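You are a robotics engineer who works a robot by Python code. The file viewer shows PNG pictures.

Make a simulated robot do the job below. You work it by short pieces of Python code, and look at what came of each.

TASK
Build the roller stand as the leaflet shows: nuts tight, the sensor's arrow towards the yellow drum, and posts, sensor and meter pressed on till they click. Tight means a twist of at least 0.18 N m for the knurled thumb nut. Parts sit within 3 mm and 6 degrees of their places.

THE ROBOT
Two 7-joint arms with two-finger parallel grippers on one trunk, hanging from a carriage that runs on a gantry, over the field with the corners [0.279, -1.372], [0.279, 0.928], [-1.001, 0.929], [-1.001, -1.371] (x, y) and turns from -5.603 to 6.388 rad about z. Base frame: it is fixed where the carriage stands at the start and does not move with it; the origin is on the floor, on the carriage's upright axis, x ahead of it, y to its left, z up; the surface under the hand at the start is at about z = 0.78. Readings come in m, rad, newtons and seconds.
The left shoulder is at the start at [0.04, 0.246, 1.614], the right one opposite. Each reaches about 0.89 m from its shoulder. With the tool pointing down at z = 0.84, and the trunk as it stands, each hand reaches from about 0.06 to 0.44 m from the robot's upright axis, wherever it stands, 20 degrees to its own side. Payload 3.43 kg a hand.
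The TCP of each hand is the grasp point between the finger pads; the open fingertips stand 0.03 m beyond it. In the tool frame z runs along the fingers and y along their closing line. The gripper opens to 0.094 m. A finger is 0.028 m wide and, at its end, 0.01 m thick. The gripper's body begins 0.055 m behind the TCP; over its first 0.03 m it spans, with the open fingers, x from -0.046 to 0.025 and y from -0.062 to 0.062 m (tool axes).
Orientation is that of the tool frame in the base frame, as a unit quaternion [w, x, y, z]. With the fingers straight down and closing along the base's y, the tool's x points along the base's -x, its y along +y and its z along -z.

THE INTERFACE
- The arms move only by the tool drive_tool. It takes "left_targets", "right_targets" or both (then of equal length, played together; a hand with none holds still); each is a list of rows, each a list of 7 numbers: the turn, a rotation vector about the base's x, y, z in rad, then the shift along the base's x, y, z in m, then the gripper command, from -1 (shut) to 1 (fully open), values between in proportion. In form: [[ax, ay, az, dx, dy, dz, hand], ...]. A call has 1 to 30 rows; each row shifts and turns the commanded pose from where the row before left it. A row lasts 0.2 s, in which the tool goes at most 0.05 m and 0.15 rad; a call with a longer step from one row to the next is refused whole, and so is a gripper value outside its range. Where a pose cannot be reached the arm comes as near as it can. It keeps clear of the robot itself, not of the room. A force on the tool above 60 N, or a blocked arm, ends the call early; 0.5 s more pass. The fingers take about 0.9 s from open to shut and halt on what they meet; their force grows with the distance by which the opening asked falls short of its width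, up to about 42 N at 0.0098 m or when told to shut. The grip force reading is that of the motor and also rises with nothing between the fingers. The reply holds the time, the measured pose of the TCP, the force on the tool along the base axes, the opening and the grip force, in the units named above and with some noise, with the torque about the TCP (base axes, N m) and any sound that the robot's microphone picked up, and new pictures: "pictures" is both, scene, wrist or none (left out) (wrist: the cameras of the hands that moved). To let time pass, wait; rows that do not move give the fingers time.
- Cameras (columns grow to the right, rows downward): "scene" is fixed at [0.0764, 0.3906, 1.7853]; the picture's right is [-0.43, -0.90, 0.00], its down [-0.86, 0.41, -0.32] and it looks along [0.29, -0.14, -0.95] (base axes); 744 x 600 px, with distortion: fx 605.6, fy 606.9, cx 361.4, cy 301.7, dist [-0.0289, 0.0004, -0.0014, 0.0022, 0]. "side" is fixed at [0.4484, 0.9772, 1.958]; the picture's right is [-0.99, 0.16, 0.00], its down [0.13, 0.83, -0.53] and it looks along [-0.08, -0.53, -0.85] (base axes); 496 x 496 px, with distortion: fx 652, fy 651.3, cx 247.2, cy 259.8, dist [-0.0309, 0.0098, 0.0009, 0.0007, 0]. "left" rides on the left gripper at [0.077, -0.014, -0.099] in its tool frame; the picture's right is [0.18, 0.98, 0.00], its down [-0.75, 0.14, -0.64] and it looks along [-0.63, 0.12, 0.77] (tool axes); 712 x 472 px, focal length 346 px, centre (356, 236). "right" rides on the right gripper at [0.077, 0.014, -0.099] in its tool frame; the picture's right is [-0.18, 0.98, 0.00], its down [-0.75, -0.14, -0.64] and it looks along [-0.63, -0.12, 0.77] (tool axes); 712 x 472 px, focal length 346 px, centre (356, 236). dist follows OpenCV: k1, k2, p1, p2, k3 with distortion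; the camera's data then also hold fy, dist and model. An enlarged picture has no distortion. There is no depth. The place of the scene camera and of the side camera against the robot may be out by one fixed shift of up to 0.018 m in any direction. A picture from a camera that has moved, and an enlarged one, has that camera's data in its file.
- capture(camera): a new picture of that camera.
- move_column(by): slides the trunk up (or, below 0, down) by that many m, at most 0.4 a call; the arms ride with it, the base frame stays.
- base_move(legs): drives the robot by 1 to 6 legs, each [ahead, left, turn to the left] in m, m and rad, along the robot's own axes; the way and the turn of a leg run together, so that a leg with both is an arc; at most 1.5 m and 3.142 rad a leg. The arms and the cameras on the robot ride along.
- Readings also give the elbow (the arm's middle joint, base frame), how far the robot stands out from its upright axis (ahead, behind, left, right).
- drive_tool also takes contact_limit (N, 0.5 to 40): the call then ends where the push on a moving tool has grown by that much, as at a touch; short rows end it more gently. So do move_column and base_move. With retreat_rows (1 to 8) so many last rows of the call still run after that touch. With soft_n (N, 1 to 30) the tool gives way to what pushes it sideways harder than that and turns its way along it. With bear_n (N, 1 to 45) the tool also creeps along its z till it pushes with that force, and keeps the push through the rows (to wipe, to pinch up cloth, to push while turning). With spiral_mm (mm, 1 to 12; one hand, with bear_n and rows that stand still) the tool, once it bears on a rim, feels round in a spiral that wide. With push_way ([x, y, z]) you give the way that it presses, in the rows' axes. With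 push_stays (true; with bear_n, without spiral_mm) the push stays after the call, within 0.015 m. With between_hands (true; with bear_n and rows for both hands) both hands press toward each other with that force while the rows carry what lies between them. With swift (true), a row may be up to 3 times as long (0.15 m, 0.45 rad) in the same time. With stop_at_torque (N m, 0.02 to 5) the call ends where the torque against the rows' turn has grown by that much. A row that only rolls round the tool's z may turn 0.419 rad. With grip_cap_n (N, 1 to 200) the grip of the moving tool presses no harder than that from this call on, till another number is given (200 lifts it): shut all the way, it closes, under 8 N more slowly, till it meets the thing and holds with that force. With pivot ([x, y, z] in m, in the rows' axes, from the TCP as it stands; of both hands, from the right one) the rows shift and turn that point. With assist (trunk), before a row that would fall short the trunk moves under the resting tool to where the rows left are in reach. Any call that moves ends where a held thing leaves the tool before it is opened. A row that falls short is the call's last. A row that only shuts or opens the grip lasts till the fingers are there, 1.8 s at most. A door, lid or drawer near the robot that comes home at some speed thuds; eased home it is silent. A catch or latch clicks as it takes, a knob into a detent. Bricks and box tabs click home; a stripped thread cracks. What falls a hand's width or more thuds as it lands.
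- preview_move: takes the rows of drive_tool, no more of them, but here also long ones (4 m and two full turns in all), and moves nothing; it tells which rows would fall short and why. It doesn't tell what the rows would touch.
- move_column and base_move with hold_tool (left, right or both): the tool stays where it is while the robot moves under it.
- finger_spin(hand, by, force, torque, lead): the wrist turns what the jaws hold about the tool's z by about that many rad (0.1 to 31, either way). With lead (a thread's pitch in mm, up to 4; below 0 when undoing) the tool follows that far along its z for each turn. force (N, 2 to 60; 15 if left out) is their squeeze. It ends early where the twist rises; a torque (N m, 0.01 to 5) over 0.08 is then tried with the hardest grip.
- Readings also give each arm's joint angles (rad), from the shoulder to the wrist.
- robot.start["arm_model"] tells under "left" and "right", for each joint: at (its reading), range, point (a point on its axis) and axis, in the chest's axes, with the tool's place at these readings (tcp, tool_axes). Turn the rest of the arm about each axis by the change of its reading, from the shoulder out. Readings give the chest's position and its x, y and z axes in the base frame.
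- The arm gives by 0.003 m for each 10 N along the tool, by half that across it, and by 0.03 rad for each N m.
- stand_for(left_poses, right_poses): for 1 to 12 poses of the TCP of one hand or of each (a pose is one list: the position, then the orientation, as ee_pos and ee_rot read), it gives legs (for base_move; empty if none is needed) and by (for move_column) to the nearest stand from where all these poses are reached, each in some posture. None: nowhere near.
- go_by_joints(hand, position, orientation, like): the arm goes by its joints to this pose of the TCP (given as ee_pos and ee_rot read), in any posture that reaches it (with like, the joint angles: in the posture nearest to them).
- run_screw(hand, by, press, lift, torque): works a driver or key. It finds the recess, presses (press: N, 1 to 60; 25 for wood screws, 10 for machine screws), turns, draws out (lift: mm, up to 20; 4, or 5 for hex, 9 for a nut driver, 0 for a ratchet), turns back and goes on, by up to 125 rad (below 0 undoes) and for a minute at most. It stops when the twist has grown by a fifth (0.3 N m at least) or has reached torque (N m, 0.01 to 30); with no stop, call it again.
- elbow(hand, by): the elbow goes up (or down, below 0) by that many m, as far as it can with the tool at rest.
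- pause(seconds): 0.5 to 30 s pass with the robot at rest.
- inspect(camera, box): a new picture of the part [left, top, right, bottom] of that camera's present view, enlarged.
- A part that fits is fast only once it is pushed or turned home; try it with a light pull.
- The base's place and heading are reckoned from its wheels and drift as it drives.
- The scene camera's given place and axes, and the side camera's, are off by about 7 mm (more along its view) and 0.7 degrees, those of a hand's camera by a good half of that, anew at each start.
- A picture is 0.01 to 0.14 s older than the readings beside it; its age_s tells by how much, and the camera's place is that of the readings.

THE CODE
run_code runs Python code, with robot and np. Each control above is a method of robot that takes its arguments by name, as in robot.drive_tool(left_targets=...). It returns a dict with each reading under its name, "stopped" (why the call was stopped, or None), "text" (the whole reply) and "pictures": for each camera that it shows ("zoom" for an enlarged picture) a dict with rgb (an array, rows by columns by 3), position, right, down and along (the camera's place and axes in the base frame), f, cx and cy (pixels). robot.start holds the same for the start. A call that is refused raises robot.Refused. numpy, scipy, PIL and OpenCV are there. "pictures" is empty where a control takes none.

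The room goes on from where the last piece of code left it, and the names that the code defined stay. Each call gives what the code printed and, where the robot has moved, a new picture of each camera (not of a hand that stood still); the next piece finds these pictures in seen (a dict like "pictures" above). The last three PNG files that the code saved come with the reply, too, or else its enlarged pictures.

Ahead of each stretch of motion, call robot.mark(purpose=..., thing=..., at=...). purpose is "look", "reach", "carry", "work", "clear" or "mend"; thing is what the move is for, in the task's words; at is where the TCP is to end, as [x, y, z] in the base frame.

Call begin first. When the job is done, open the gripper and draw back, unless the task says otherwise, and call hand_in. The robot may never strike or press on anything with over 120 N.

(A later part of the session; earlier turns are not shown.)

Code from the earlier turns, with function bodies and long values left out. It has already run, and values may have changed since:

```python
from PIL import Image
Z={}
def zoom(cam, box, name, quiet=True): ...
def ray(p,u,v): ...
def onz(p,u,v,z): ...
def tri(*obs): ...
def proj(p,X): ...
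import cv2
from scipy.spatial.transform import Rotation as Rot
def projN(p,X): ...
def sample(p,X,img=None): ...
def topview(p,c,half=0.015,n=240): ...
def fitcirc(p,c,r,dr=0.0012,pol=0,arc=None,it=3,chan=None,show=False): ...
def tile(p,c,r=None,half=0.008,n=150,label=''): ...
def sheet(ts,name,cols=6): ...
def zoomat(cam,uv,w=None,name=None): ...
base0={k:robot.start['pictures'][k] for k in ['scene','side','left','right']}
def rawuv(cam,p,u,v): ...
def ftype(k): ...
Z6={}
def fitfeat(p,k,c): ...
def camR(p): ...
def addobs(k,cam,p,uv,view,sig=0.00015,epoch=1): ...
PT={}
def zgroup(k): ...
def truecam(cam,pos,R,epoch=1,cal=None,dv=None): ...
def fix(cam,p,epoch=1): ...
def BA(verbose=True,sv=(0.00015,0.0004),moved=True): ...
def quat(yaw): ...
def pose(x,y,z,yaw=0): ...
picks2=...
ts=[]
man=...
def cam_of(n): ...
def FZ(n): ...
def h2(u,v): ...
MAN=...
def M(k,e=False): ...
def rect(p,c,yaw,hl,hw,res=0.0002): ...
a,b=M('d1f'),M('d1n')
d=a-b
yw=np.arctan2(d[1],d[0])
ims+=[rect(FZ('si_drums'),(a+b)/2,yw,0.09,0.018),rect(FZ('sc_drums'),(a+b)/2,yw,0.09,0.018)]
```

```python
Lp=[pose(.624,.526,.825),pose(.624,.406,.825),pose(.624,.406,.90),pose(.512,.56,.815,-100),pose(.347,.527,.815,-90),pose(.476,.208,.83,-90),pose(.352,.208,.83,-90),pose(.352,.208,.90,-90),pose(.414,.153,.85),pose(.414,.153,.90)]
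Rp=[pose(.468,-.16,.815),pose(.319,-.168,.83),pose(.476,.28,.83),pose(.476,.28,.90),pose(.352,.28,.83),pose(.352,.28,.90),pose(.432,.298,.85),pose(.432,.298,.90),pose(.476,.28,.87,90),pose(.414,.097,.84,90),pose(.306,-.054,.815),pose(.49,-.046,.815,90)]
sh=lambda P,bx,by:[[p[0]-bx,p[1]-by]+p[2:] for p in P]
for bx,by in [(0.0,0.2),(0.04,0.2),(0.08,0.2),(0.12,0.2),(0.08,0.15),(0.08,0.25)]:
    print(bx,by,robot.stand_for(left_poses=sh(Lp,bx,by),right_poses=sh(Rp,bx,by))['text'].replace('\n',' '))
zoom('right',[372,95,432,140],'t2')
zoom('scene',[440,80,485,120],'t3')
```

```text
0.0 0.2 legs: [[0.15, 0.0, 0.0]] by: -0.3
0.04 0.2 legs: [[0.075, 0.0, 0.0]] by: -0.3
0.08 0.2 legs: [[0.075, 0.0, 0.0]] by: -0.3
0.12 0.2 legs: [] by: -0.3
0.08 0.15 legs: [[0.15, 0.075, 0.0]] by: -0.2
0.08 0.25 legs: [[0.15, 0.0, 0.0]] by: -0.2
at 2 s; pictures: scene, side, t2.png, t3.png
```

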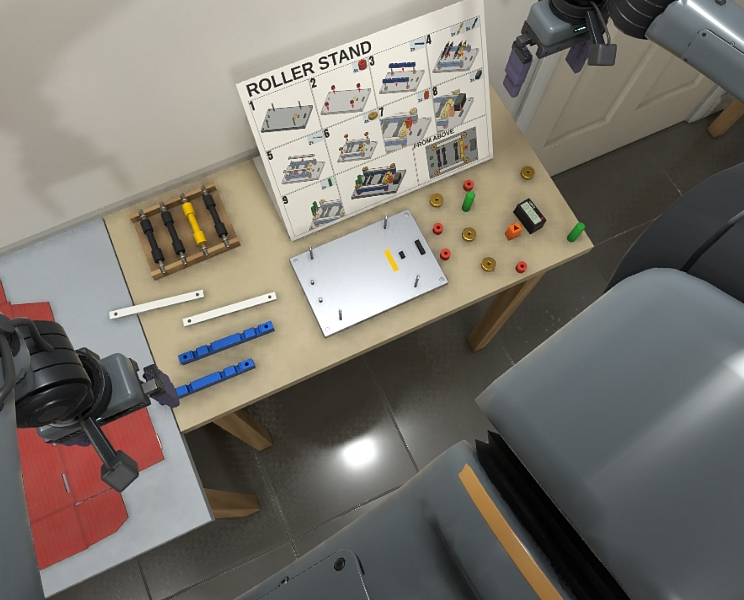

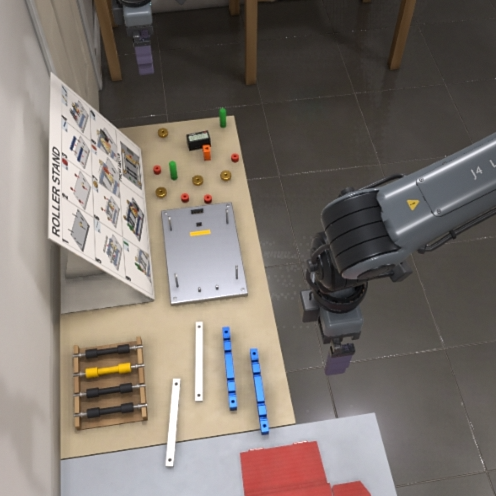

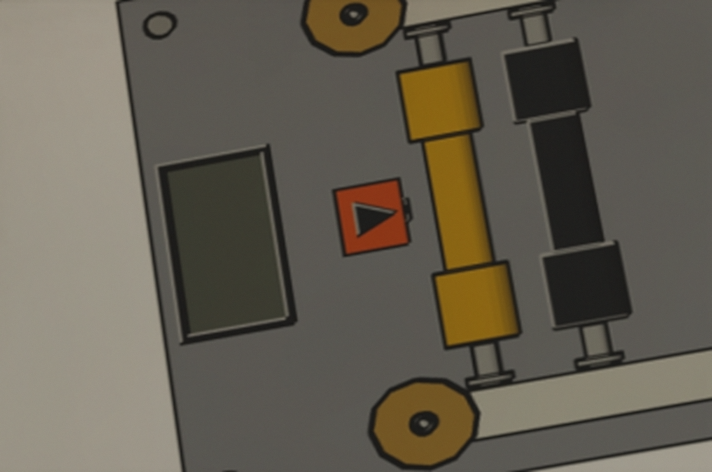

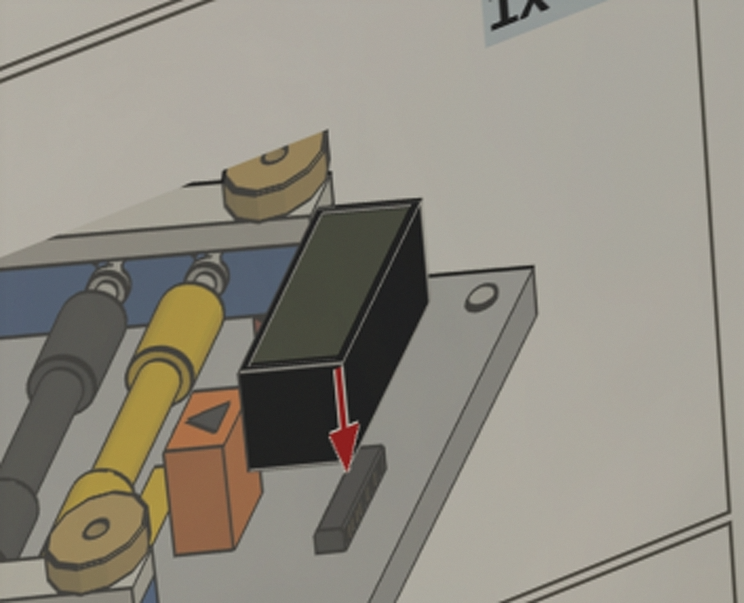

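```python
AM=robot.start['arm_model']
def fk(h,q):
    m=AM[h]; R=np.eye(3); t=np.zeros(3); pts=[];axs=[]
    for i in range(7):
        p=R@np.array(m['point'][i])+t; a=R@np.array(m['axis'][i]); a/=np.linalg.norm(a); pts.append(p); axs.append(a)
        Ri=Rot.from_rotvec(a*(q[i]-m['at'][i])).as_matrix(); R=Ri@R; t=Ri@(t-p)+p
    return R@np.array(m['tcp'])+t, R@np.array(m['tool_axes']).T, np.array(pts), np.array(axs)
def Ryaw(y): return Rot.from_rotvec([0,0,y]).as_matrix()@np.diag([-1.,1,-1])
def ik(h,P,Rt,q0,it=60):
    rg=np.array(AM[h]['range']); mid=rg.mean(1); hw=(rg[:,1]-rg[:,0])/2; q=np.array(q0,float)
    for i in range(it):
        p,R,pts,axs=fk(h,q); e=np.r_[P-p,0.3*Rot.from_matrix(Rt@R.T).as_rotvec()]
        J=np.vstack([np.cross(axs,p-pts).T,0.3*axs.T]); Jp=J.T@np.linalg.inv(J@J.T+1e-4*np.eye(6))
        g=-((q-mid)/hw)**5/hw*0.3*(i<it-8)
        dq=Jp@e+(np.eye(7)-np.linalg.pinv(J)@J)@g; dq*=min(1,0.3/abs(dq).max()); q=np.clip(q+dq,rg[:,0],rg[:,1])
    return q,np.linalg.norm(e),np.minimum(q-rg[:,0],rg[:,1]-q).min(),pts[3]
Lk=[(.624,.526,.825,0),(.624,.406,.825,0),(.512,.56,.815,-100),(.347,.527,.815,-90),(.476,.208,.83,-90),(.352,.208,.90,-90),(.414,.153,.85,0),(.39,.79,.96,0)]
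Rk=[(.468,-.16,.815,0),(.319,-.168,.83,0),(.476,.28,.83,0),(.476,.28,.90,90),(.352,.28,.90,0),(.352,.28,.90,90),(.432,.298,.85,0),(.414,.097,.84,90),(.306,-.054,.815,90),(.48,-.1,.94,0)]
for st in [(0.13,0.21,-0.3),(0.15,0.21,-0.25),(0.10,0.21,-0.3)]:
    ch=np.array([st[0],st[1],1.6126+st[2]]); print(st)
    for h,K in(('left',Lk),('right',Rk)):
        for k in K:
            q,e,m,el=ik(h,np.array(k[:3])-ch,Ryaw(np.radians(k[3])),AM[h]['at']); print('  ',h,k,q.round(2),round(e,4),round(m,2),(el+ch).round(2))
```

```text
(0.13, 0.21, -0.3)
   left (0.624, 0.526, 0.825, 0) [ 1.16  0.79 -1.62  1.38 -1.17 -0.22  2.13] 0.0 0.3 [0.41 0.67 1.21]
   left (0.624, 0.406, 0.825, 0) [ 1.22  0.55 -1.72  1.39 -1.18 -0.24  2.39] 0.0 0.28 [0.45 0.61 1.2 ]
   left (0.512, 0.56, 0.815, -100) [ 0.93  1.07 -1.49  1.76 -1.13 -0.38  0.41] 0.0 0.33 [0.32 0.74 1.2 ]
   left (0.347, 0.527, 0.815, -90) [ 0.25  1.25 -1.04  2.2  -1.08 -0.7   0.66] 0.0 0.31 [0.22 0.77 1.19]
   left (0.476, 0.208, 0.83, -90) [ 1.33  0.11 -2.01  1.67 -1.13 -0.28  1.56] 0.0 0.34 [0.5  0.46 1.22]
   left (0.352, 0.208, 0.9, -90) [ 1.54 -0.04 -2.08  2.13 -1.14 -0.29  2.11] 0.0 0.32 [0.51 0.42 1.29]
   left (0.414, 0.153, 0.85, 0) [ 1.01  0.02 -1.65  1.67 -1.47 -0.57  3.  ] 0.0609 0.0 [0.46 0.43 1.13]
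   left (0.39, 0.79, 0.96, 0) [-1.07  1.26  0.95  1.87 -1.47 -0.18  1.6 ] 0.0058 0.0 [0.11 0.79 1.26]
   right (0.468, -0.16, 0.815, 0) [-0.21 -0.02  0.3   1.94  0.24 -1.74 -0.53] 0.0 0.26 [ 0.13 -0.04  0.97]
   right (0.319, -0.168, 0.83, 0) [-0.58 -0.05  0.27  2.24  0.86 -1.71 -1.1 ] 0.0 0.27 [ 0.01 -0.03  1.01]
   right (0.476, 0.28, 0.83, 0) [ 0.13 -0.09 -0.86  1.61  0.21 -1.76  0.66] 0.0 0.24 [0.23 0.02 0.98]
   right (0.476, 0.28, 0.9, 90) [ 0.16 -0.1  -0.85  1.76  0.15 -1.95 -0.85] 0.0 0.06 [0.24 0.02 0.99]
   right (0.352, 0.28, 0.9, 0) [ 0.04  0.05 -1.12  2.01  0.16 -1.99  0.98] 0.0 0.02 [ 0.2  -0.03  0.97]
   right (0.352, 0.28, 0.9, 90) [-0.01  0.03 -1.06  2.01  0.02 -1.99 -0.53] 0.0 0.02 [ 0.18 -0.02  0.97]
   right (0.432, 0.298, 0.85, 0) [ 0.11 -0.06 -0.98  1.72  0.22 -1.83  0.77] 0.0 0.18 [0.22 0.01 0.98]
   right (0.414, 0.097, 0.84, 90) [-0.31  0.12 -0.43  2.12 -0.11 -1.79 -1.02] 0.0 0.22 [ 0.09 -0.06  0.98]
   right (0.306, -0.054, 0.815, 90) [-0.79 -0.12  0.12  2.32 -0.09 -1.52 -1.65] 0.0 0.19 [-0.05  0.    1.05]
   right (0.48, -0.1, 0.94, 0) [-0.14  0.12  0.09  2.23  0.24 -2.01 -0.28] 0.0382 0.0 [ 0.16 -0.08  0.98]
(0.15, 0.21, -0.25)
   left (0.624, 0.526, 0.825, 0) [ 0.89  0.76 -1.35  1.31 -1.17 -0.38  1.98] 0.0 0.29 [0.4  0.67 1.2 ]
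   left (0.624, 0.406, 0.825, 0) [ 0.97  0.54 -1.48  1.31 -1.2  -0.42  2.24] 0.0 0.27 [0.44 0.6  1.19]
   left (0.512, 0.56, 0.815, -100) [ 0.63  1.03 -1.24  1.68 -1.08 -0.48  0.27] 0.0 0.38 [0.32 0.73 1.21]
   left (0.347, 0.527, 0.815, -90) [-0.07  1.15 -0.82  2.08 -0.93 -0.78  0.41] 0.0 0.43 [0.2  0.76 1.2 ]
   left (0.476, 0.208, 0.83, -90) [ 1.14  0.13 -1.94  1.58 -1.15 -0.43  1.43] 0.0 0.32 [0.49 0.47 1.21]
   left (0.352, 0.208, 0.9, -90) [ 1.35 -0.03 -2.12  2.04 -1.18 -0.43  2.04] 0.0 0.29 [0.52 0.42 1.27]
   left (0.414, 0.153, 0.85, 0) [ 0.85  0.04 -1.62  1.57 -1.47 -0.72  3.  ] 0.025 0.0 [0.44 0.44 1.14]
   left (0.39, 0.79, 0.96, 0) [-0.98  1.18  0.77  1.84 -1.39 -0.27  1.51] 0.0 0.07 [0.11 0.78 1.28]
   right (0.468, -0.16, 0.815, 0) [-0.24 -0.11  0.42  1.86 -0.04 -1.6  -0.39] 0.0 0.29 [ 0.14 -0.01  1.03]
   right (0.319, -0.168, 0.83, 0) [-0.5  -0.34  0.49  2.13  0.64 -1.53 -1.23] 0.0 0.07 [0.06 0.06 1.06]
   right (0.476, 0.28, 0.83, 0) [ 0.07 -0.07 -0.86  1.54  0.12 -1.63  0.74] 0.0 0.33 [0.23 0.01 1.03]
   right (0.476, 0.28, 0.9, 90) [ 0.07 -0.09 -0.82  1.71 -0.04 -1.83 -0.71] 0.0 0.18 [0.23 0.02 1.03]
   right (0.352, 0.28, 0.9, 0) [-0.01  0.1  -1.15  1.94  0.13 -1.85  1.03] 0.0 0.16 [ 0.2  -0.04  1.02]
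   right (0.352, 0.28, 0.9, 90) [-0.08  0.06 -1.04  1.94 -0.14 -1.85 -0.4 ] 0.0 0.16 [ 0.18 -0.03  1.02]
   right (0.432, 0.298, 0.85, 0) [ 0.05 -0.04 -0.99  1.64  0.16 -1.7   0.83] 0.0 0.31 [0.22 0.   1.03]
   right (0.414, 0.097, 0.84, 90) [-0.37  0.12 -0.37  2.02 -0.39 -1.64 -0.79] 0.0 0.37 [ 0.1  -0.07  1.04]
   right (0.306, -0.054, 0.815, 90) [-0.75  0.09  0.2   2.16 -0.94 -1.32 -0.73] 0.0 0.36 [-0.02 -0.07  1.1 ]
   right (0.48, -0.1, 0.94, 0) [-0.25  0.12  0.05  2.18  0.35 -1.96 -0.35] 0.0 0.05 [ 0.14 -0.08  1.03]
(0.1, 0.21, -0.3)
   left (0.624, 0.526, 0.825, 0) [ 1.16  0.71 -1.59  1.23 -1.19 -0.19  2.06] 0.0 0.28 [0.39 0.65 1.2 ]
   left (0.624, 0.406, 0.825, 0) [ 1.21  0.49 -1.68  1.24 -1.2  -0.21  2.3 ] 0.0 0.27 [0.43 0.59 1.2 ]
   left (0.512, 0.56, 0.815, -100) [ 1.01  1.01 -1.54  1.66 -1.13 -0.33  0.4 ] 0.0 0.33 [0.31 0.73 1.2 ]
   left (0.347, 0.527, 0.815, -90) [ 0.45  1.21 -1.18  2.14 -1.11 -0.64  0.69] 0.0 0.35 [0.21 0.76 1.19]
   left (0.476, 0.208, 0.83, -90) [ 1.33  0.11 -1.99  1.58 -1.13 -0.24  1.47] 0.0 0.34 [0.47 0.46 1.22]
   left (0.352, 0.208, 0.9, -90) [ 1.55  0.01 -2.08  2.07 -1.13 -0.25  2.01] 0.0 0.34 [0.48 0.43 1.29]
   left (0.414, 0.153, 0.85, 0) [ 1.05  0.03 -1.64  1.59 -1.47 -0.52  3.  ] 0.0373 0.0 [0.43 0.44 1.14]
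   left (0.39, 0.79, 0.96, 0) [-0.92  1.34  0.79  1.81 -1.47 -0.17  1.62] 0.0016 0.0 [0.11 0.79 1.26]
   right (0.468, -0.16, 0.815, 0) [-0.12 -0.01  0.3   1.87  0.15 -1.75 -0.45] 0.0 0.26 [ 0.13 -0.04  0.97]
   right (0.319, -0.168, 0.83, 0) [-0.52 -0.02  0.27  2.2   0.73 -1.74 -0.97] 0.0 0.27 [-0.   -0.04  1.  ]
   right (0.476, 0.28, 0.83, 0) [ 0.17 -0.13 -0.81  1.54  0.2  -1.75  0.61] 0.0 0.26 [0.22 0.03 0.99]
   right (0.476, 0.28, 0.9, 90) [ 0.21 -0.14 -0.8   1.69  0.16 -1.93 -0.91] 0.0 0.07 [0.23 0.03 0.99]
   right (0.352, 0.28, 0.9, 0) [ 0.07  0.02 -1.06  1.96  0.19 -1.98  0.89] 0.0 0.02 [ 0.18 -0.02  0.98]
   right (0.352, 0.28, 0.9, 90) [ 0.03 -0.   -1.01  1.96  0.06 -1.98 -0.62] 0.0 0.03 [ 0.17 -0.01  0.97]
   right (0.432, 0.298, 0.85, 0) [ 0.14 -0.1  -0.93  1.65  0.24 -1.82  0.7 ] 0.0 0.19 [0.21 0.02 0.98]
   right (0.414, 0.097, 0.84, 90) [-0.24  0.08 -0.41  2.06 -0.08 -1.81 -1.08] 0.0 0.2 [ 0.09 -0.05  0.98]
   right (0.306, -0.054, 0.815, 90) [-0.7  -0.08  0.09  2.28 -0.03 -1.58 -1.66] 0.0 0.23 [-0.05 -0.01  1.03]
   right (0.48, -0.1, 0.94, 0) [-0.05  0.11  0.08  2.14  0.21 -2.01 -0.26] 0.0374 0.0 [ 0.16 -0.07  0.97]
at 2 s; pictures: none, as the robot has not moved
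```

```python
def Rq(q): return Rot.from_quat([q[1],q[2],q[3],q[0]])
def prev(h,start,K,off=(0,0,0)):
    p=np.array(start[h+'_ee_pos']); R=Rq(start[h+'_ee_rot']); rows=[]
    for k in K:
        P=np.array(k[:3])-off; Rn=Rot.from_matrix(Ryaw(np.radians(k[3])))
        rows.append([*map(float,(Rn*R.inv()).as_rotvec()),*map(float,P-p),1.0]); p=P; R=Rn
    return robot.preview_move(**{h+'_targets':rows})['text']
LK=[(.39,.60,.90,-60),(.395,.472,.815,-93),(.395,.472,.90,-93),(.476,.208,.90,-90),(.476,.208,.83,-90),(.476,.208,.90,-90),(.347,.527,.90,-90),(.347,.527,.815,-90),(.352,.208,.90,-90),(.352,.208,.83,-90),(.352,.208,.90,-90),(.624,.446,.90,0),(.624,.446,.82,0),(.624,.446,.90,0),(.44,.36,.90,0),(.414,.153,.90,0),(.414,.153,.85,0)]
RK=[(.491,-.046,.92,0),(.491,-.046,.815,0),(.491,-.046,.90,0),(.476,.28,.90,0),(.476,.28,.83,0),(.476,.28,.90,0),(.385,.058,.88,90),(.385,.058,.815,90),(.352,.28,.90,90),(.352,.28,.83,90),(.352,.28,.90,90),(.306,-.054,.87,0),(.306,-.054,.815,0),(.468,-.16,.815,0),(.319,-.168,.83,0),(.432,.298,.90,0),(.432,.298,.85,0)]
for st in [(0.15,0.2,-0.25),(0.13,0.17,-0.27)]:
    print(st); print(prev('left',robot.start,LK,np.array(st))); print(prev('right',robot.start,RK,np.array(st)))
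```

```text
(0.15, 0.2, -0.25)
left hand would fall short: row 16, 17 (row 16: joint 5, 7 at its end (1 is at the shoulder); short by 0.167 m and 0.0 rad; another posture of the arm reaches the last pose; with assist the robot looks for a place from which the rows are in reach)
right hand would fall short: row 1, 3, 4, 7, 8, 9, 10, 11, 12, 13, 14, 15, 16, 17 (row 1: the arm would meet the robot's body; short by 0.062 m and 0.0 rad; another posture of the arm reaches the last pose; with assist the robot looks for a place from which the rows are in reach)
(0.13, 0.17, -0.27)
left hand would fall short: row 16, 17 (row 16: joint 5, 7 at its end (1 is at the shoulder); short by 0.147 m and 0.0 rad; another posture of the arm reaches the last pose; with assist the robot looks for a place from which the rows are in reach)
right hand would fall short: row 1, 2, 3, 4, 5, 6, 7, 8, 9, 10, 11, 12, 15 (row 1: the arm would meet the robot's body; short by 0.058 m and 0.0 rad; another posture of the arm reaches the last pose; with assist the robot looks for a place from which the rows are in reach)
at 2 s; pictures: scene, side
```

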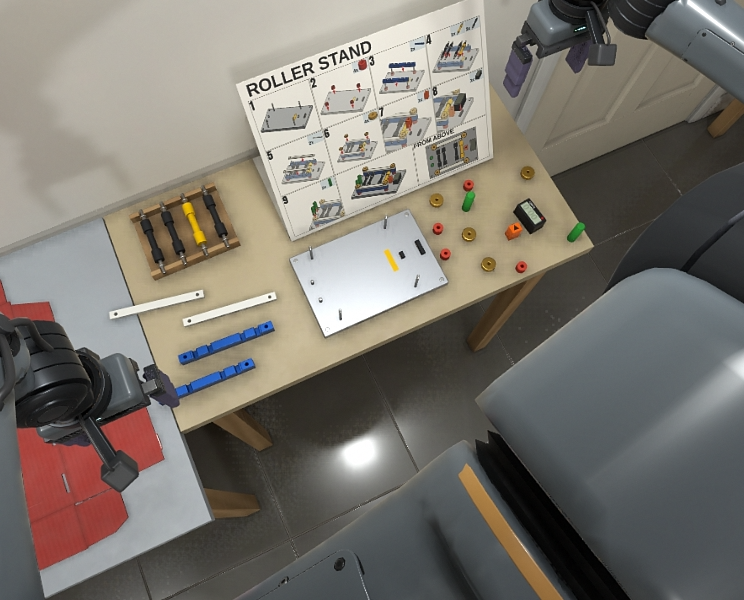

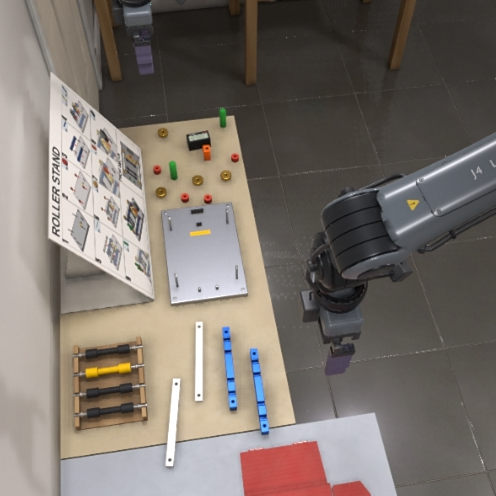

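```python
def ik5(h,P,Rt,q0,j5,it=40):
    q=np.array(q0,float); q[4]=j5; ii=[0,1,2,3,5,6]
    for i in range(it):
        p,R,pts,axs=fk(h,q); e=np.r_[P-p,0.3*Rot.from_matrix(Rt@R.T).as_rotvec()]
        if np.linalg.norm(e)<1e-4: break
        J=np.vstack([np.cross(axs,p-pts).T,0.3*axs.T])[:,ii]; dq=J.T@np.linalg.solve(J@J.T+1e-4*np.eye(6),e); q[ii]+=dq*min(1,0.3/abs(dq).max())
    rg=np.array(AM[h]['range'])
    return q,np.linalg.norm(e),np.minimum(q-rg[:,0],rg[:,1]-q).min(),pts[3]
for st in [(0.15,0.2,-0.25),(0.10,0.14,-0.3),(0.08,0.10,-0.3)]:
    ch=np.array([st[0],st[1],1.6126+st[2]]); print(st)
    q=np.array([1.14,0.13,-1.94,1.58,-1.15,-0.43,2.9])
    for j5 in [-1.0,-1.2,-1.3,-1.4]:
        q,e,m,el=ik5('left',np.array([.414,.153,.88])-ch,Ryaw(0),q,j5); print('  L',q.round(2),round(e,4),round(m,2),(el+ch).round(2))
    q=np.array([1.14,0.13,1.94,1.58,1.15,-0.43,-1.5])
    for k in [(.476,.28,.86,90),(.352,.28,.86,90),(.432,.298,.86,90)]:
      for j5 in [1.1,1.3]:
        q,e,m,el=ik5('right',np.array(k[:3])-ch,Ryaw(np.radians(k[3])),q,j5); print('  R',k,q.round(2),round(e,4),round(m,2),(el+ch).round(2))
```

```text
(0.15, 0.2, -0.25)
  L [ 1.44 -0.15 -2.19  1.78 -1.   -0.25  3.47] 0.0 -0.47 [0.52 0.37 1.3 ]
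  L [ 1.27 -0.05 -2.01  1.75 -1.2  -0.37  3.37] 0.0 -0.36 [0.51 0.4  1.25]
  L [ 1.17 -0.01 -1.91  1.73 -1.3  -0.44  3.32] 0.0 -0.31 [0.5  0.41 1.22]
  L [ 1.08  0.03 -1.8   1.71 -1.4  -0.52  3.27] 0.0 -0.27 [0.49 0.42 1.2 ]
  R (0.476, 0.28, 0.86, 90) [ 0.06 -1.3   0.51  1.47  1.1  -0.23  3.22] 0.0 -0.9 [0.22 0.28 1.26]
  R (0.476, 0.28, 0.86, 90) [-0.12 -1.09  0.06  1.42  1.3  -0.44  3.37] 0.0001 -0.69 [0.2  0.25 1.2 ]
  R (0.352, 0.28, 0.86, 90) [-0.91 -1.11 -0.45  1.73  1.1  -0.35  3.37] 0.0 -0.7 [0.1  0.26 1.25]
  R (0.352, 0.28, 0.86, 90) [-0.73 -0.91 -0.52  1.69  1.3  -0.51  3.49] 0.0 -0.51 [0.08 0.23 1.2 ]
  R (0.432, 0.298, 0.86, 90) [-0.4  -1.27  0.04  1.52  1.1  -0.25  3.31] 0.0 -0.87 [0.18 0.28 1.26]
  R (0.432, 0.298, 0.86, 90) [-0.37 -1.06 -0.2   1.47  1.3  -0.45  3.45] 0.0 -0.66 [0.16 0.25 1.2 ]
(0.1, 0.14, -0.3)
  L [ 1.59  0.06 -2.17  1.93 -1.   -0.18  3.38] 0.0 -0.38 [0.48 0.38 1.3 ]
  L [ 1.43  0.16 -1.98  1.91 -1.2  -0.27  3.3 ] 0.0 -0.3 [0.47 0.41 1.25]
  L [ 1.34  0.19 -1.88  1.89 -1.3  -0.33  3.26] 0.0 -0.26 [0.47 0.42 1.23]
  L [ 1.25  0.22 -1.78  1.88 -1.4  -0.39  3.23] 0.0 -0.23 [0.46 0.43 1.2 ]
  R (0.476, 0.28, 0.86, 90) [ 0.96 -1.35  1.43  1.24  1.1   0.02  3.25] 0.0 -0.95 [0.23 0.22 1.26]
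  R (0.476, 0.28, 0.86, 90) [ 0.4  -1.24  0.58  1.17  1.3  -0.21  3.41] 0.0001 -0.84 [0.21 0.21 1.21]
  R (0.352, 0.28, 0.86, 90) [-1.01 -1.35 -0.55  1.58  1.1  -0.12  3.32] 0.0 -0.95 [0.11 0.23 1.26]
  R (0.352, 0.28, 0.86, 90) [-0.7  -1.18 -0.48  1.53  1.3  -0.28  3.44] 0.0 -0.78 [0.09 0.21 1.21]
  R (0.432, 0.298, 0.86, 90) [ 0.45 -1.43  0.91  1.31  1.1  -0.01  3.31] 0.0001 -1.03 [0.19 0.23 1.26]
  R (0.432, 0.298, 0.86, 90) [ 0.01 -1.27  0.2   1.25  1.3  -0.23  3.46] 0.0 -0.87 [0.17 0.22 1.21]
(0.08, 0.1, -0.3)
  L [ 1.59  0.2  -2.17  1.96 -1.   -0.19  3.27] 0.0001 -0.27 [0.46 0.39 1.3 ]
  L [ 1.43  0.29 -1.97  1.93 -1.2  -0.29  3.19] 0.0 -0.19 [0.45 0.42 1.25]
  L [ 1.33  0.32 -1.86  1.92 -1.3  -0.34  3.16] 0.0 -0.15 [0.44 0.43 1.23]
  L [ 1.23  0.35 -1.75  1.91 -1.4  -0.39  3.12] 0.0 -0.12 [0.43 0.43 1.2 ]
  R (0.476, 0.28, 0.86, 90) [ 1.11 -1.24  1.6   0.97  1.1   0.13  3.38] 0.0 -0.84 [0.24 0.16 1.25]
  R (0.476, 0.28, 0.86, 90) [ 0.68 -1.17  0.81  0.87  1.3  -0.18  3.59] 0.0001 -0.77 [0.23 0.16 1.21]
  R (0.352, 0.28, 0.86, 90) [-0.67 -1.41 -0.22  1.38  1.1  -0.04  3.41] 0.0001 -1.01 [0.12 0.19 1.26]
  R (0.352, 0.28, 0.86, 90) [-0.47 -1.23 -0.29  1.32  1.3  -0.24  3.55] 0.0 -0.83 [0.1  0.18 1.21]
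  R (0.432, 0.298, 0.86, 90) [ 0.89 -1.35  1.36  1.06  1.1   0.1   3.43] 0.0 -0.95 [0.2  0.18 1.25]
  R (0.432, 0.298, 0.86, 90) [ 0.38 -1.24  0.52  0.97  1.3  -0.19  3.62] 0.0001 -0.84 [0.19 0.17 1.21]
at 2 s; pictures: none, as the robot has not moved
```

```python
import re,time
def short(t):
    t=t.replace('\n',' ')
    m=re.search(r'short: (row[^(]*)\((.*?);',t)
    return (m.group(1)+'| '+m.group(2)) if m else t[:60]
RK2=[(.491,-.046,.92,40),(.491,-.046,.815,40),(.491,-.046,.90,40),(.476,.28,.90,90),(.476,.28,.83,90),(.476,.28,.90,90),(.385,.058,.88,90),(.385,.058,.815,90),(.352,.28,.90,90),(.352,.28,.83,90),(.352,.28,.90,90),(.306,-.054,.87,60),(.306,-.054,.815,60),(.468,-.16,.815,40),(.37,-.07,.83,0),(.319,-.168,.83,30),(.432,.298,.90,90),(.432,.298,.85,90)]
mir=lambda K:[(k[0],-k[1],k[2],-k[3]) for k in K]
t0=time.time()
for st in [(0.15,0.2,-0.15),(0.2,0.2,-0.15),(0.2,0.15,-0.2),(0.1,0.15,-0.2),(0.12,0.15,-0.35),(0.22,0.2,-0.1)]:
    s=np.array(st); sm=s*[1,-1,1]
    print(st); print('  L  ',short(prev('left',robot.start,LK,s))); print('  R  ',short(prev('right',robot.start,RK,s)))
    print('  Rup',short(prev('left',robot.start,mir(RK2),sm))); print('  Ldn',short(prev('right',robot.start,mir(LK[11:]),sm)))
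print(time.time()-t0)
```

```text
(0.15, 0.2, -0.15)
  L   every row is in reach
  R   every row is in reach
  Rup row 17 | row 17: the arm would meet the other arm
  Ldn every row is in reach
(0.2, 0.2, -0.15)
  L   every row is in reach
  R   every row is in reach
  Rup every row is in reach
  Ldn every row is in reach
(0.2, 0.15, -0.2)
  L   row 16 | row 16: joint 5, 7 at its end (1 is at the shoulder)
  R   every row is in reach
  Rup row 4, 5, 6, 9, 10, 11, 17, 18 | row 4: the arm would meet the other arm
  Ldn every row is in reach
(0.1, 0.15, -0.2)
  L   every row is in reach
  R   row 4, 5, 6, 7, 16, 17 | row 4: the arm would meet the robot's body
  Rup row 4, 5, 6, 7, 9, 10, 11, 17, 18 | row 4: the arm would meet the other arm
  Ldn every row is in reach
(0.12, 0.15, -0.35)
  L   row 4, 5, 6, 7, 16, 17 | row 4: joint 1, 2 at its end (1 is at the shoulder)
  R   row 1, 2, 3, 4, 5, 6, 7, 8, 9, 10, 11, 12, 14, 15, 16, 17 | row 1: the arm would meet the robot's body
  Rup row 4, 5, 6, 7, 9, 10, 11, 12, 17, 18 | row 4: the arm would meet the other arm
  Ldn row 1, 2, 3, 4, 5, 6 | row 1: the arm would meet the robot's body
(0.22, 0.2, -0.1)
  L   every row is in reach
  R   every row is in reach
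  Rup every row is in reach
  Ldn every row is in reach
18.59956121444702
at 2 s; pictures: scene, side
```

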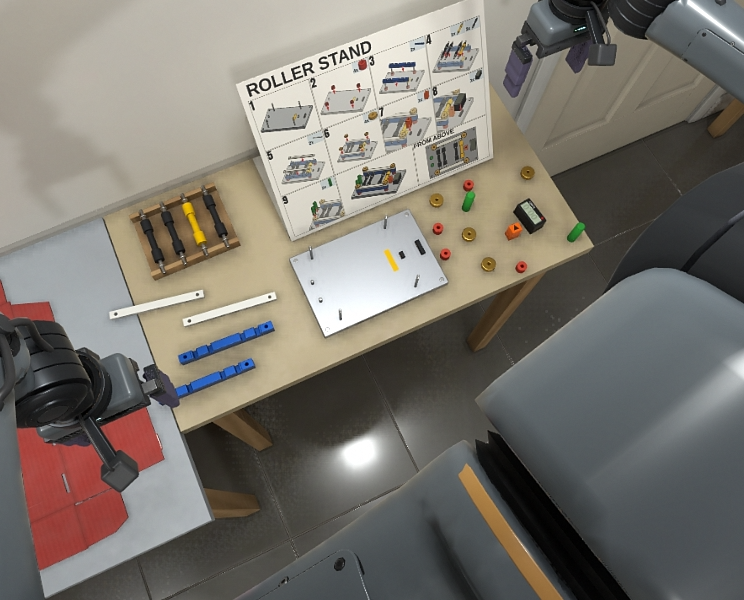

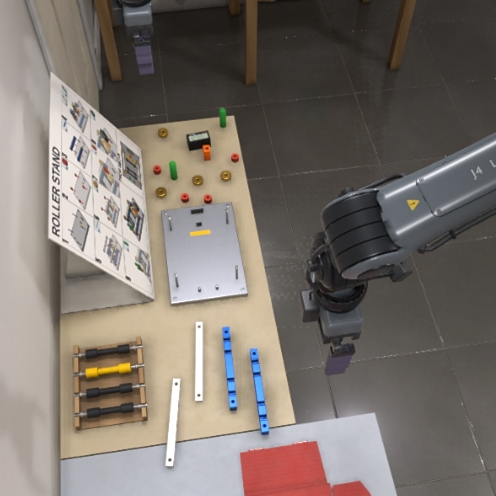

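```python
print(short(prev('right',robot.start,[(.31,-.30,1.105,0)])))
S={}
def upd(r):
    S.update({k:v for k,v in r.items() if k not in('pictures','text')}); return r
def brief(r,h):
    print(h,'pos',np.array(r[h+'_ee_pos']),'yaw %.2f'%yawof(r,h),'w',r[h+'_width'],'gF',r[h+'_gripper_force'],'F',r[h+'_wrist_force'],r.get(h+'_mean force',''),'M',r[h+'_moment'],'stop',r['stopped'],'t',r['clock'])
def yawof(r,h):
    R=Rq(r[h+'_ee_rot']).as_matrix(); return np.degrees(np.arctan2(-R[0,1],R[1,1]))
robot.mark(purpose='reach',thing='spacer',at=[0.48,-0.10,0.955])
r=upd(robot.base_move(legs=[[0.17,0.2,0]],hold_tool='right')); print(r['text'])
```

```text
every row is in reach
clock: 6.8
left_ee_pos: [0.3168, 0.6476, 1.1259]
left_ee_rot: [0.0, 0.0, 1.0, 0.001]
left_wrist_force: [-0.3, 0.2, 0.1]
left_moment: [-0.01, -0.02, 0.0]
left_width: 0.0943
left_gripper_force: 0.1
left_joint angles: [-0.641, 1.237, 0.227, 1.63, -1.145, -0.291, 1.422]
left_elbow: [0.0579, 0.6321, 1.5117]
right_ee_pos: [0.479, -0.1015, 1.1061]
right_ee_rot: [-0.001, 0.0, 1.0, 0.0]
right_wrist_force: [-0.3, -0.4, -0.1]
right_moment: [-0.02, 0.05, 0.0]
right_width: 0.0941
right_gripper_force: 0.0
right_joint angles: [-0.005, -0.01, -0.18, 1.719, -0.073, -1.716, 0.253]
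right_elbow: [0.1263, -0.1735, 1.2745]
trunk travel left (down, up): [-0.766, 0.015]
robot x, y, heading: [0.0551, 0.0646, 0.003]
stands out: [0.471, 0.094, 0.659, 0.304]
chest position: [0.056, 0.0651, 1.6128]
chest axes: [[1.0, 0.0, 0.0], [0.0, 1.0, 0.0], [0.0, 0.0, 1.0]]
stops so far: 1
stopped in leg 1: the robot was blocked (the scanner: something stands in the base's way); the commanded pose is now the measured one
at 7 s; pictures: scene, left, side
```

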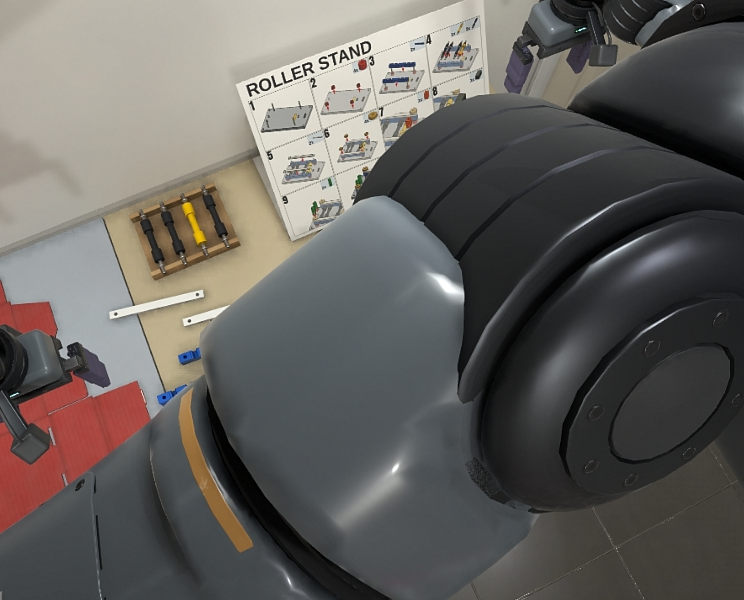

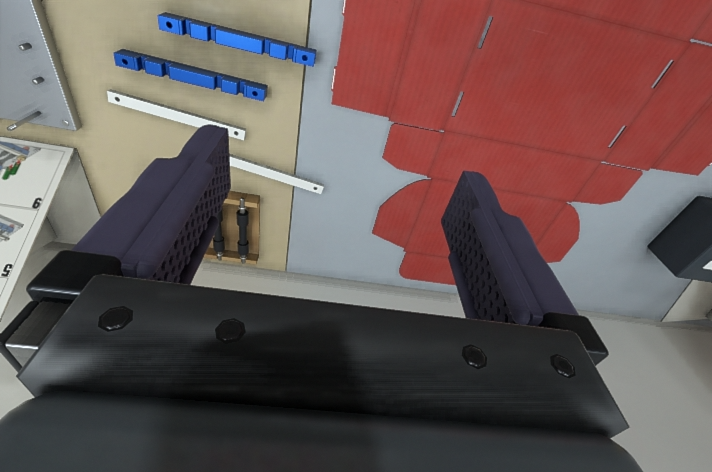

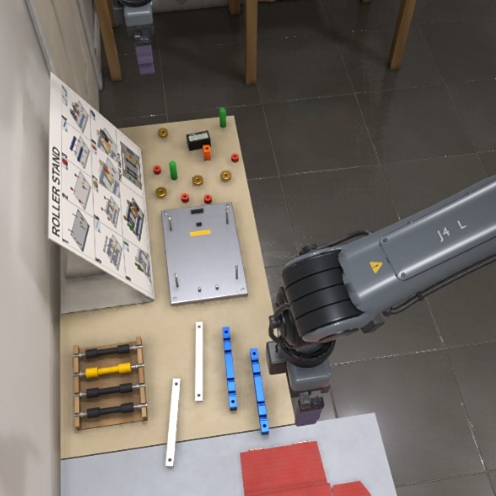

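```python
print(robot.stand_for(left_poses=Lp,right_poses=Rp)['text'])
robot.mark(purpose='reach',thing='spacer',at=[0.479,-0.10,0.956])
r=upd(robot.move_column(by=-0.15)); print(r['text'])
```

```text
legs: [[0.15, 0.15, 0.0]]
by: -0.2
clock: 7.8
left_ee_pos: [0.3163, 0.6471, 1.118]
left_ee_rot: [0.0, 0.0, 1.0, 0.001]
left_wrist_force: [1.3, -0.1, 0.1]
left_moment: [-0.04, 0.0, 0.02]
left_width: 0.0943
left_gripper_force: 0.1
left_joint angles: [-0.641, 1.237, 0.225, 1.63, -1.145, -0.291, 1.422]
left_elbow: [0.0558, 0.6332, 1.5033]
right_ee_pos: [0.4798, -0.1026, 1.0985]
right_ee_rot: [-0.001, 0.0, 1.0, 0.0]
right_wrist_force: [0.5, 0.1, 0.3]
right_moment: [0.01, 0.0, 0.02]
right_width: 0.0941
right_gripper_force: 0.1
right_joint angles: [-0.007, -0.009, -0.182, 1.719, -0.072, -1.714, 0.251]
right_elbow: [0.1218, -0.1722, 1.2709]
trunk travel left (down, up): [-0.76, 0.021]
robot x, y, heading: [0.0551, 0.0646, 0.003]
stands out: [0.47, 0.094, 0.659, 0.304]
chest position: [0.0552, 0.0669, 1.6067]
chest axes: [[1.0, 0.0, -0.0001], [0.0, 1.0, 0.0], [0.0001, 0.0, 1.0]]
stops so far: 2
stopped: the arm was blocked (the scanner: something stands in the trunk's way); the commanded pose is now the measured one
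at 8 s; pictures: scene, right, left, side
```

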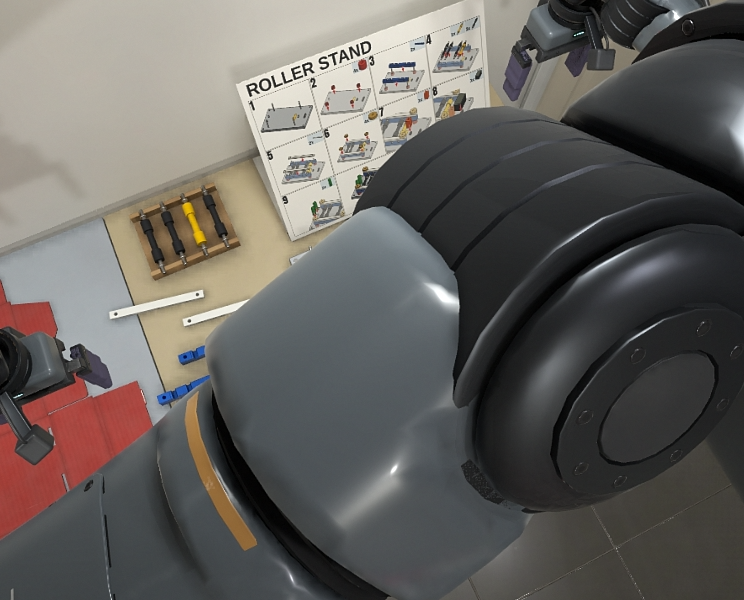

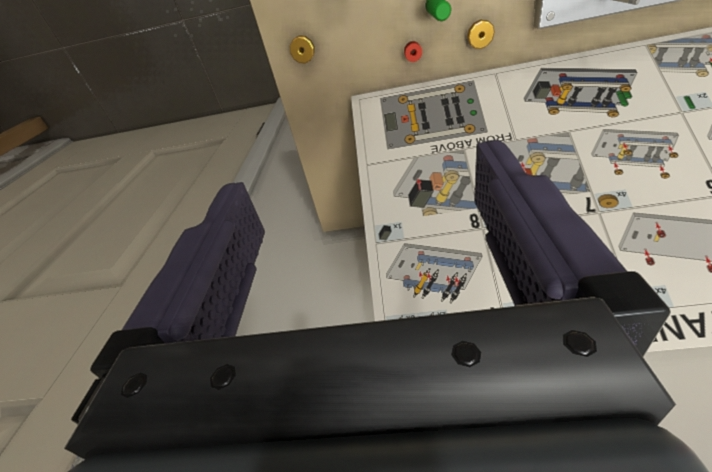

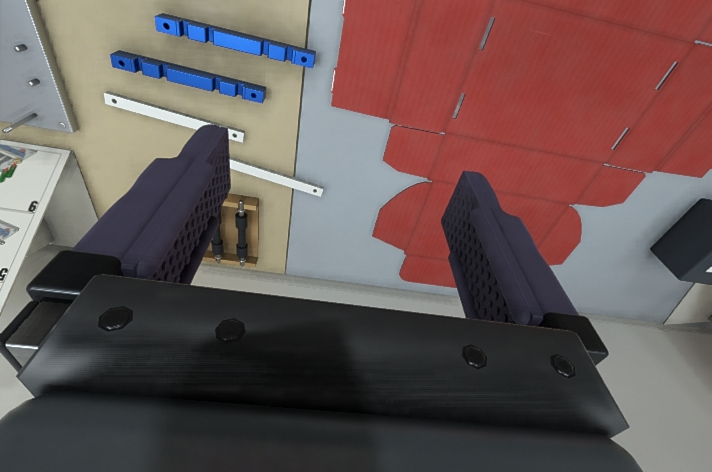

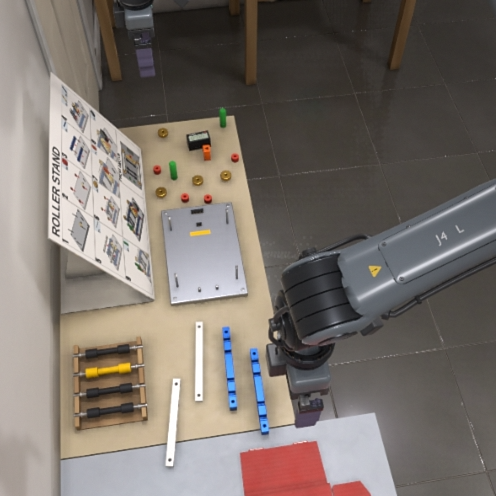

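```python
def sf(L=None,R=None):
    kw={}
    if L: kw['left_poses']=L
    if R: kw['right_poses']=R
    return robot.stand_for(**kw)['text'].replace('\n',' ')
print('far ahead',sf([pose(.80,.3,.95)]),'|',sf([pose(.95,.3,1.1)]))
print('under the table',sf([pose(.6,.3,.3)]),'|',sf([pose(.75,.3,.35)]),'|',sf([pose(.4,.3,.2)]))
for y in [0.7,0.8,0.9,1.0,1.1,1.2]: print('high left',y,sf([pose(.3,y+0.1,1.6)]), '| low',sf([pose(.3,y,0.9)]))
print('table edge',onz(FZ('sc_parts'),718,411,0.784),onz(fix('scene',base0['scene']),183,432,0.784))
print(r['stopped'])
```

```text
far ahead legs: [[0.15, 0.0, 0.0]] by: -0.4 | legs: [[0.15, 0.15, 0.0], [0.0, 0.0, -1.571]] by: -0.1
under the table legs: [[0.075, 0.0, 0.0], [0.0, 0.0, -0.262]] by: -0.7 | legs: [[0.0, 0.075, 0.0], [0.0, 0.0, -1.047]] by: -0.7 | legs: [[0.075, 0.0, 0.0]] by: -0.7
high left 0.7 legs: [] by: 0.0 | low legs: [] by: -0.2
high left 0.8 legs: [[-0.075, 0.15, 0.0]] by: 0.0 | low legs: [[0.0, 0.075, 0.0]] by: -0.2
high left 0.9 legs: [[0.15, 0.225, 0.0]] by: 0.0 | low legs: [[0.075, 0.15, 0.0]] by: -0.2
high left 1.0 legs: [[-0.075, 0.375, 0.0]] by: 0.0 | low legs: [[0.0, 0.225, 0.0]] by: -0.3
high left 1.1 legs: [[-0.075, 0.45, 0.0]] by: 0.0 | low legs: [[0.075, 0.3, 0.0]] by: -0.3
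high left 1.2 legs: [[0.0, 0.525, 0.0]] by: 0.0 | low legs: [[0.15, 0.375, 0.0]] by: -0.3
table edge [ 0.2876 -0.1982  0.784 ] [0.2884 0.5908 0.784 ]
the arm was blocked (the scanner: something stands in the trunk's way); the commanded pose is now the measured one
at 8 s; pictures: scene, side
```

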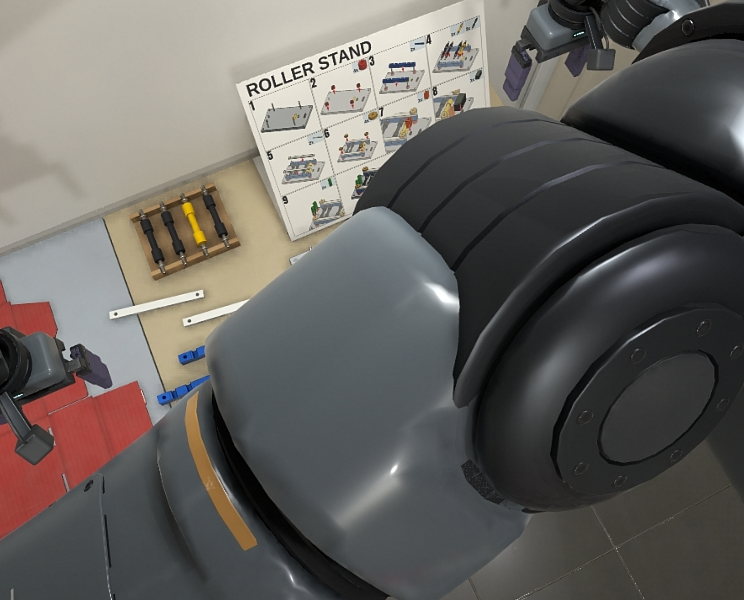

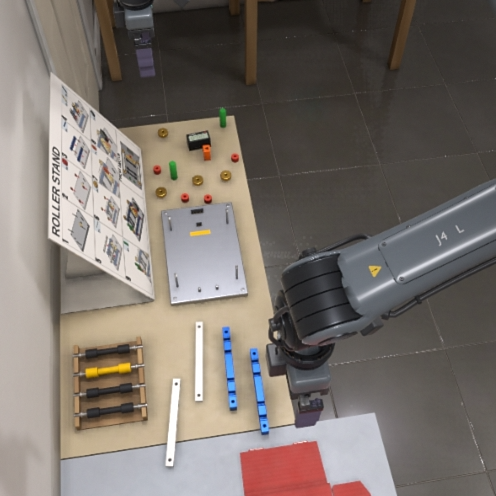

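```python
cur=np.array([0.0551,0.0646,-0.006])
for st in [(0.17,0.2,-0.17),(0.19,0.19,-0.17),(0.17,0.18,-0.19)]:
    s=np.array(st)-cur
    print(st,'| L',short(prev('left',S,LK,s)),'| R',short(prev('right',S,RK,s)))
# hand-camera views from here, free of cost
V1={'right':robot.capture(camera='right')['pictures']['right'],'left':robot.capture(camera='left')['pictures']['left']}
```

```text
(0.17, 0.2, -0.17) | L every row is in reach | R every row is in reach
(0.19, 0.19, -0.17) | L row 16 | row 16: joint 5, 7 at its end (1 is at the shoulder) | R every row is in reach
(0.17, 0.18, -0.19) | L row 16 | row 16: joint 5, 7 at its end (1 is at the shoulder) | R every row is in reach
at 8 s; pictures: scene, side
```

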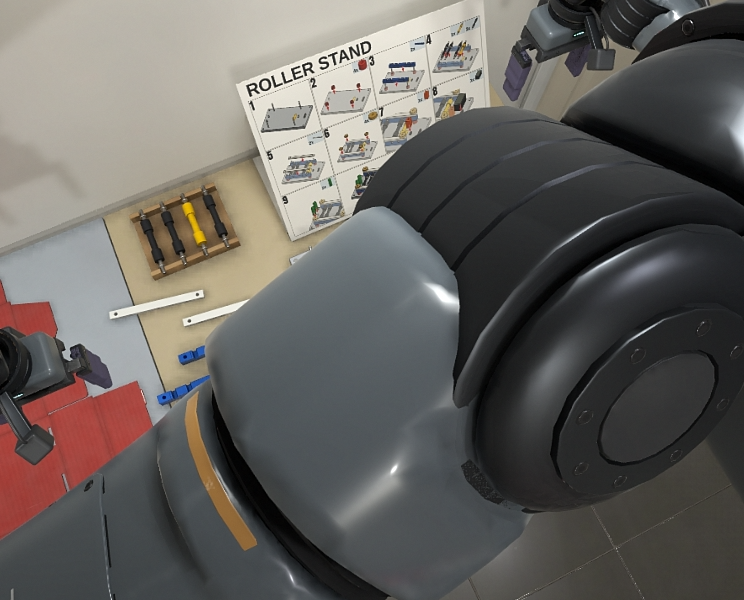

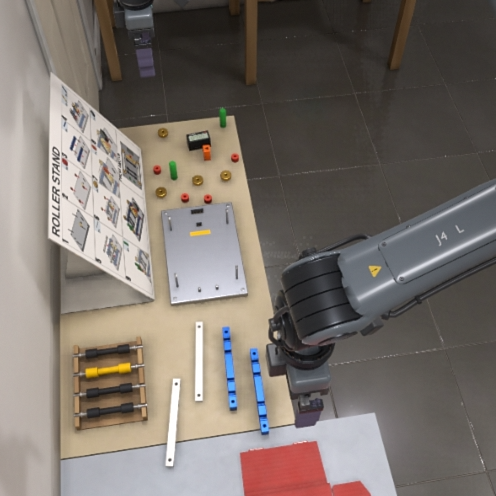

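```python
robot.mark(purpose='mend',thing='robot, clear of the scene camera',at=[0.46,-0.127,1.098])
r=upd(robot.base_move(legs=[[-0.02,-0.025,0]])); print(r['stopped'],r['robot x, y, heading'],r['clock'])
if not r['stopped']:
    robot.mark(purpose='reach',thing='spacer',at=[0.46,-0.127,0.953])
    r=upd(robot.move_column(by=-0.145)); print(r['text'])
```

```text
None [0.0398, 0.0425, -0.003] 8.9
clock: 11.2
left_ee_pos: [0.2955, 0.6219, 0.9736]
left_ee_rot: [0.0, 0.0, 1.0, 0.001]
left_wrist_force: [0.3, 0.3, 0.1]
left_moment: [0.0, 0.03, -0.02]
left_width: 0.0943
left_gripper_force: 0.0
left_joint angles: [-0.644, 1.237, 0.227, 1.63, -1.143, -0.29, 1.422]
left_elbow: [0.0402, 0.6097, 1.3606]
right_ee_pos: [0.4598, -0.1274, 0.9534]
right_ee_rot: [-0.001, 0.0, 1.0, 0.0]
right_wrist_force: [-0.2, 0.1, 0.6]
right_moment: [0.0, 0.03, -0.02]
right_width: 0.0941
right_gripper_force: 0.0
right_joint angles: [-0.007, -0.01, -0.18, 1.719, -0.077, -1.714, 0.255]
right_elbow: [0.1027, -0.1949, 1.1232]
trunk travel left (down, up): [-0.615, 0.166]
robot x, y, heading: [0.0398, 0.0424, -0.003]
stands out: [0.471, 0.094, 0.659, 0.304]
chest position: [0.0355, 0.0406, 1.4612]
chest axes: [[1.0, 0.0, 0.0], [0.0, 1.0, 0.0], [0.0, 0.0, 1.0]]
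stops so far: 2
at 11 s; pictures: scene, right, left, side
```

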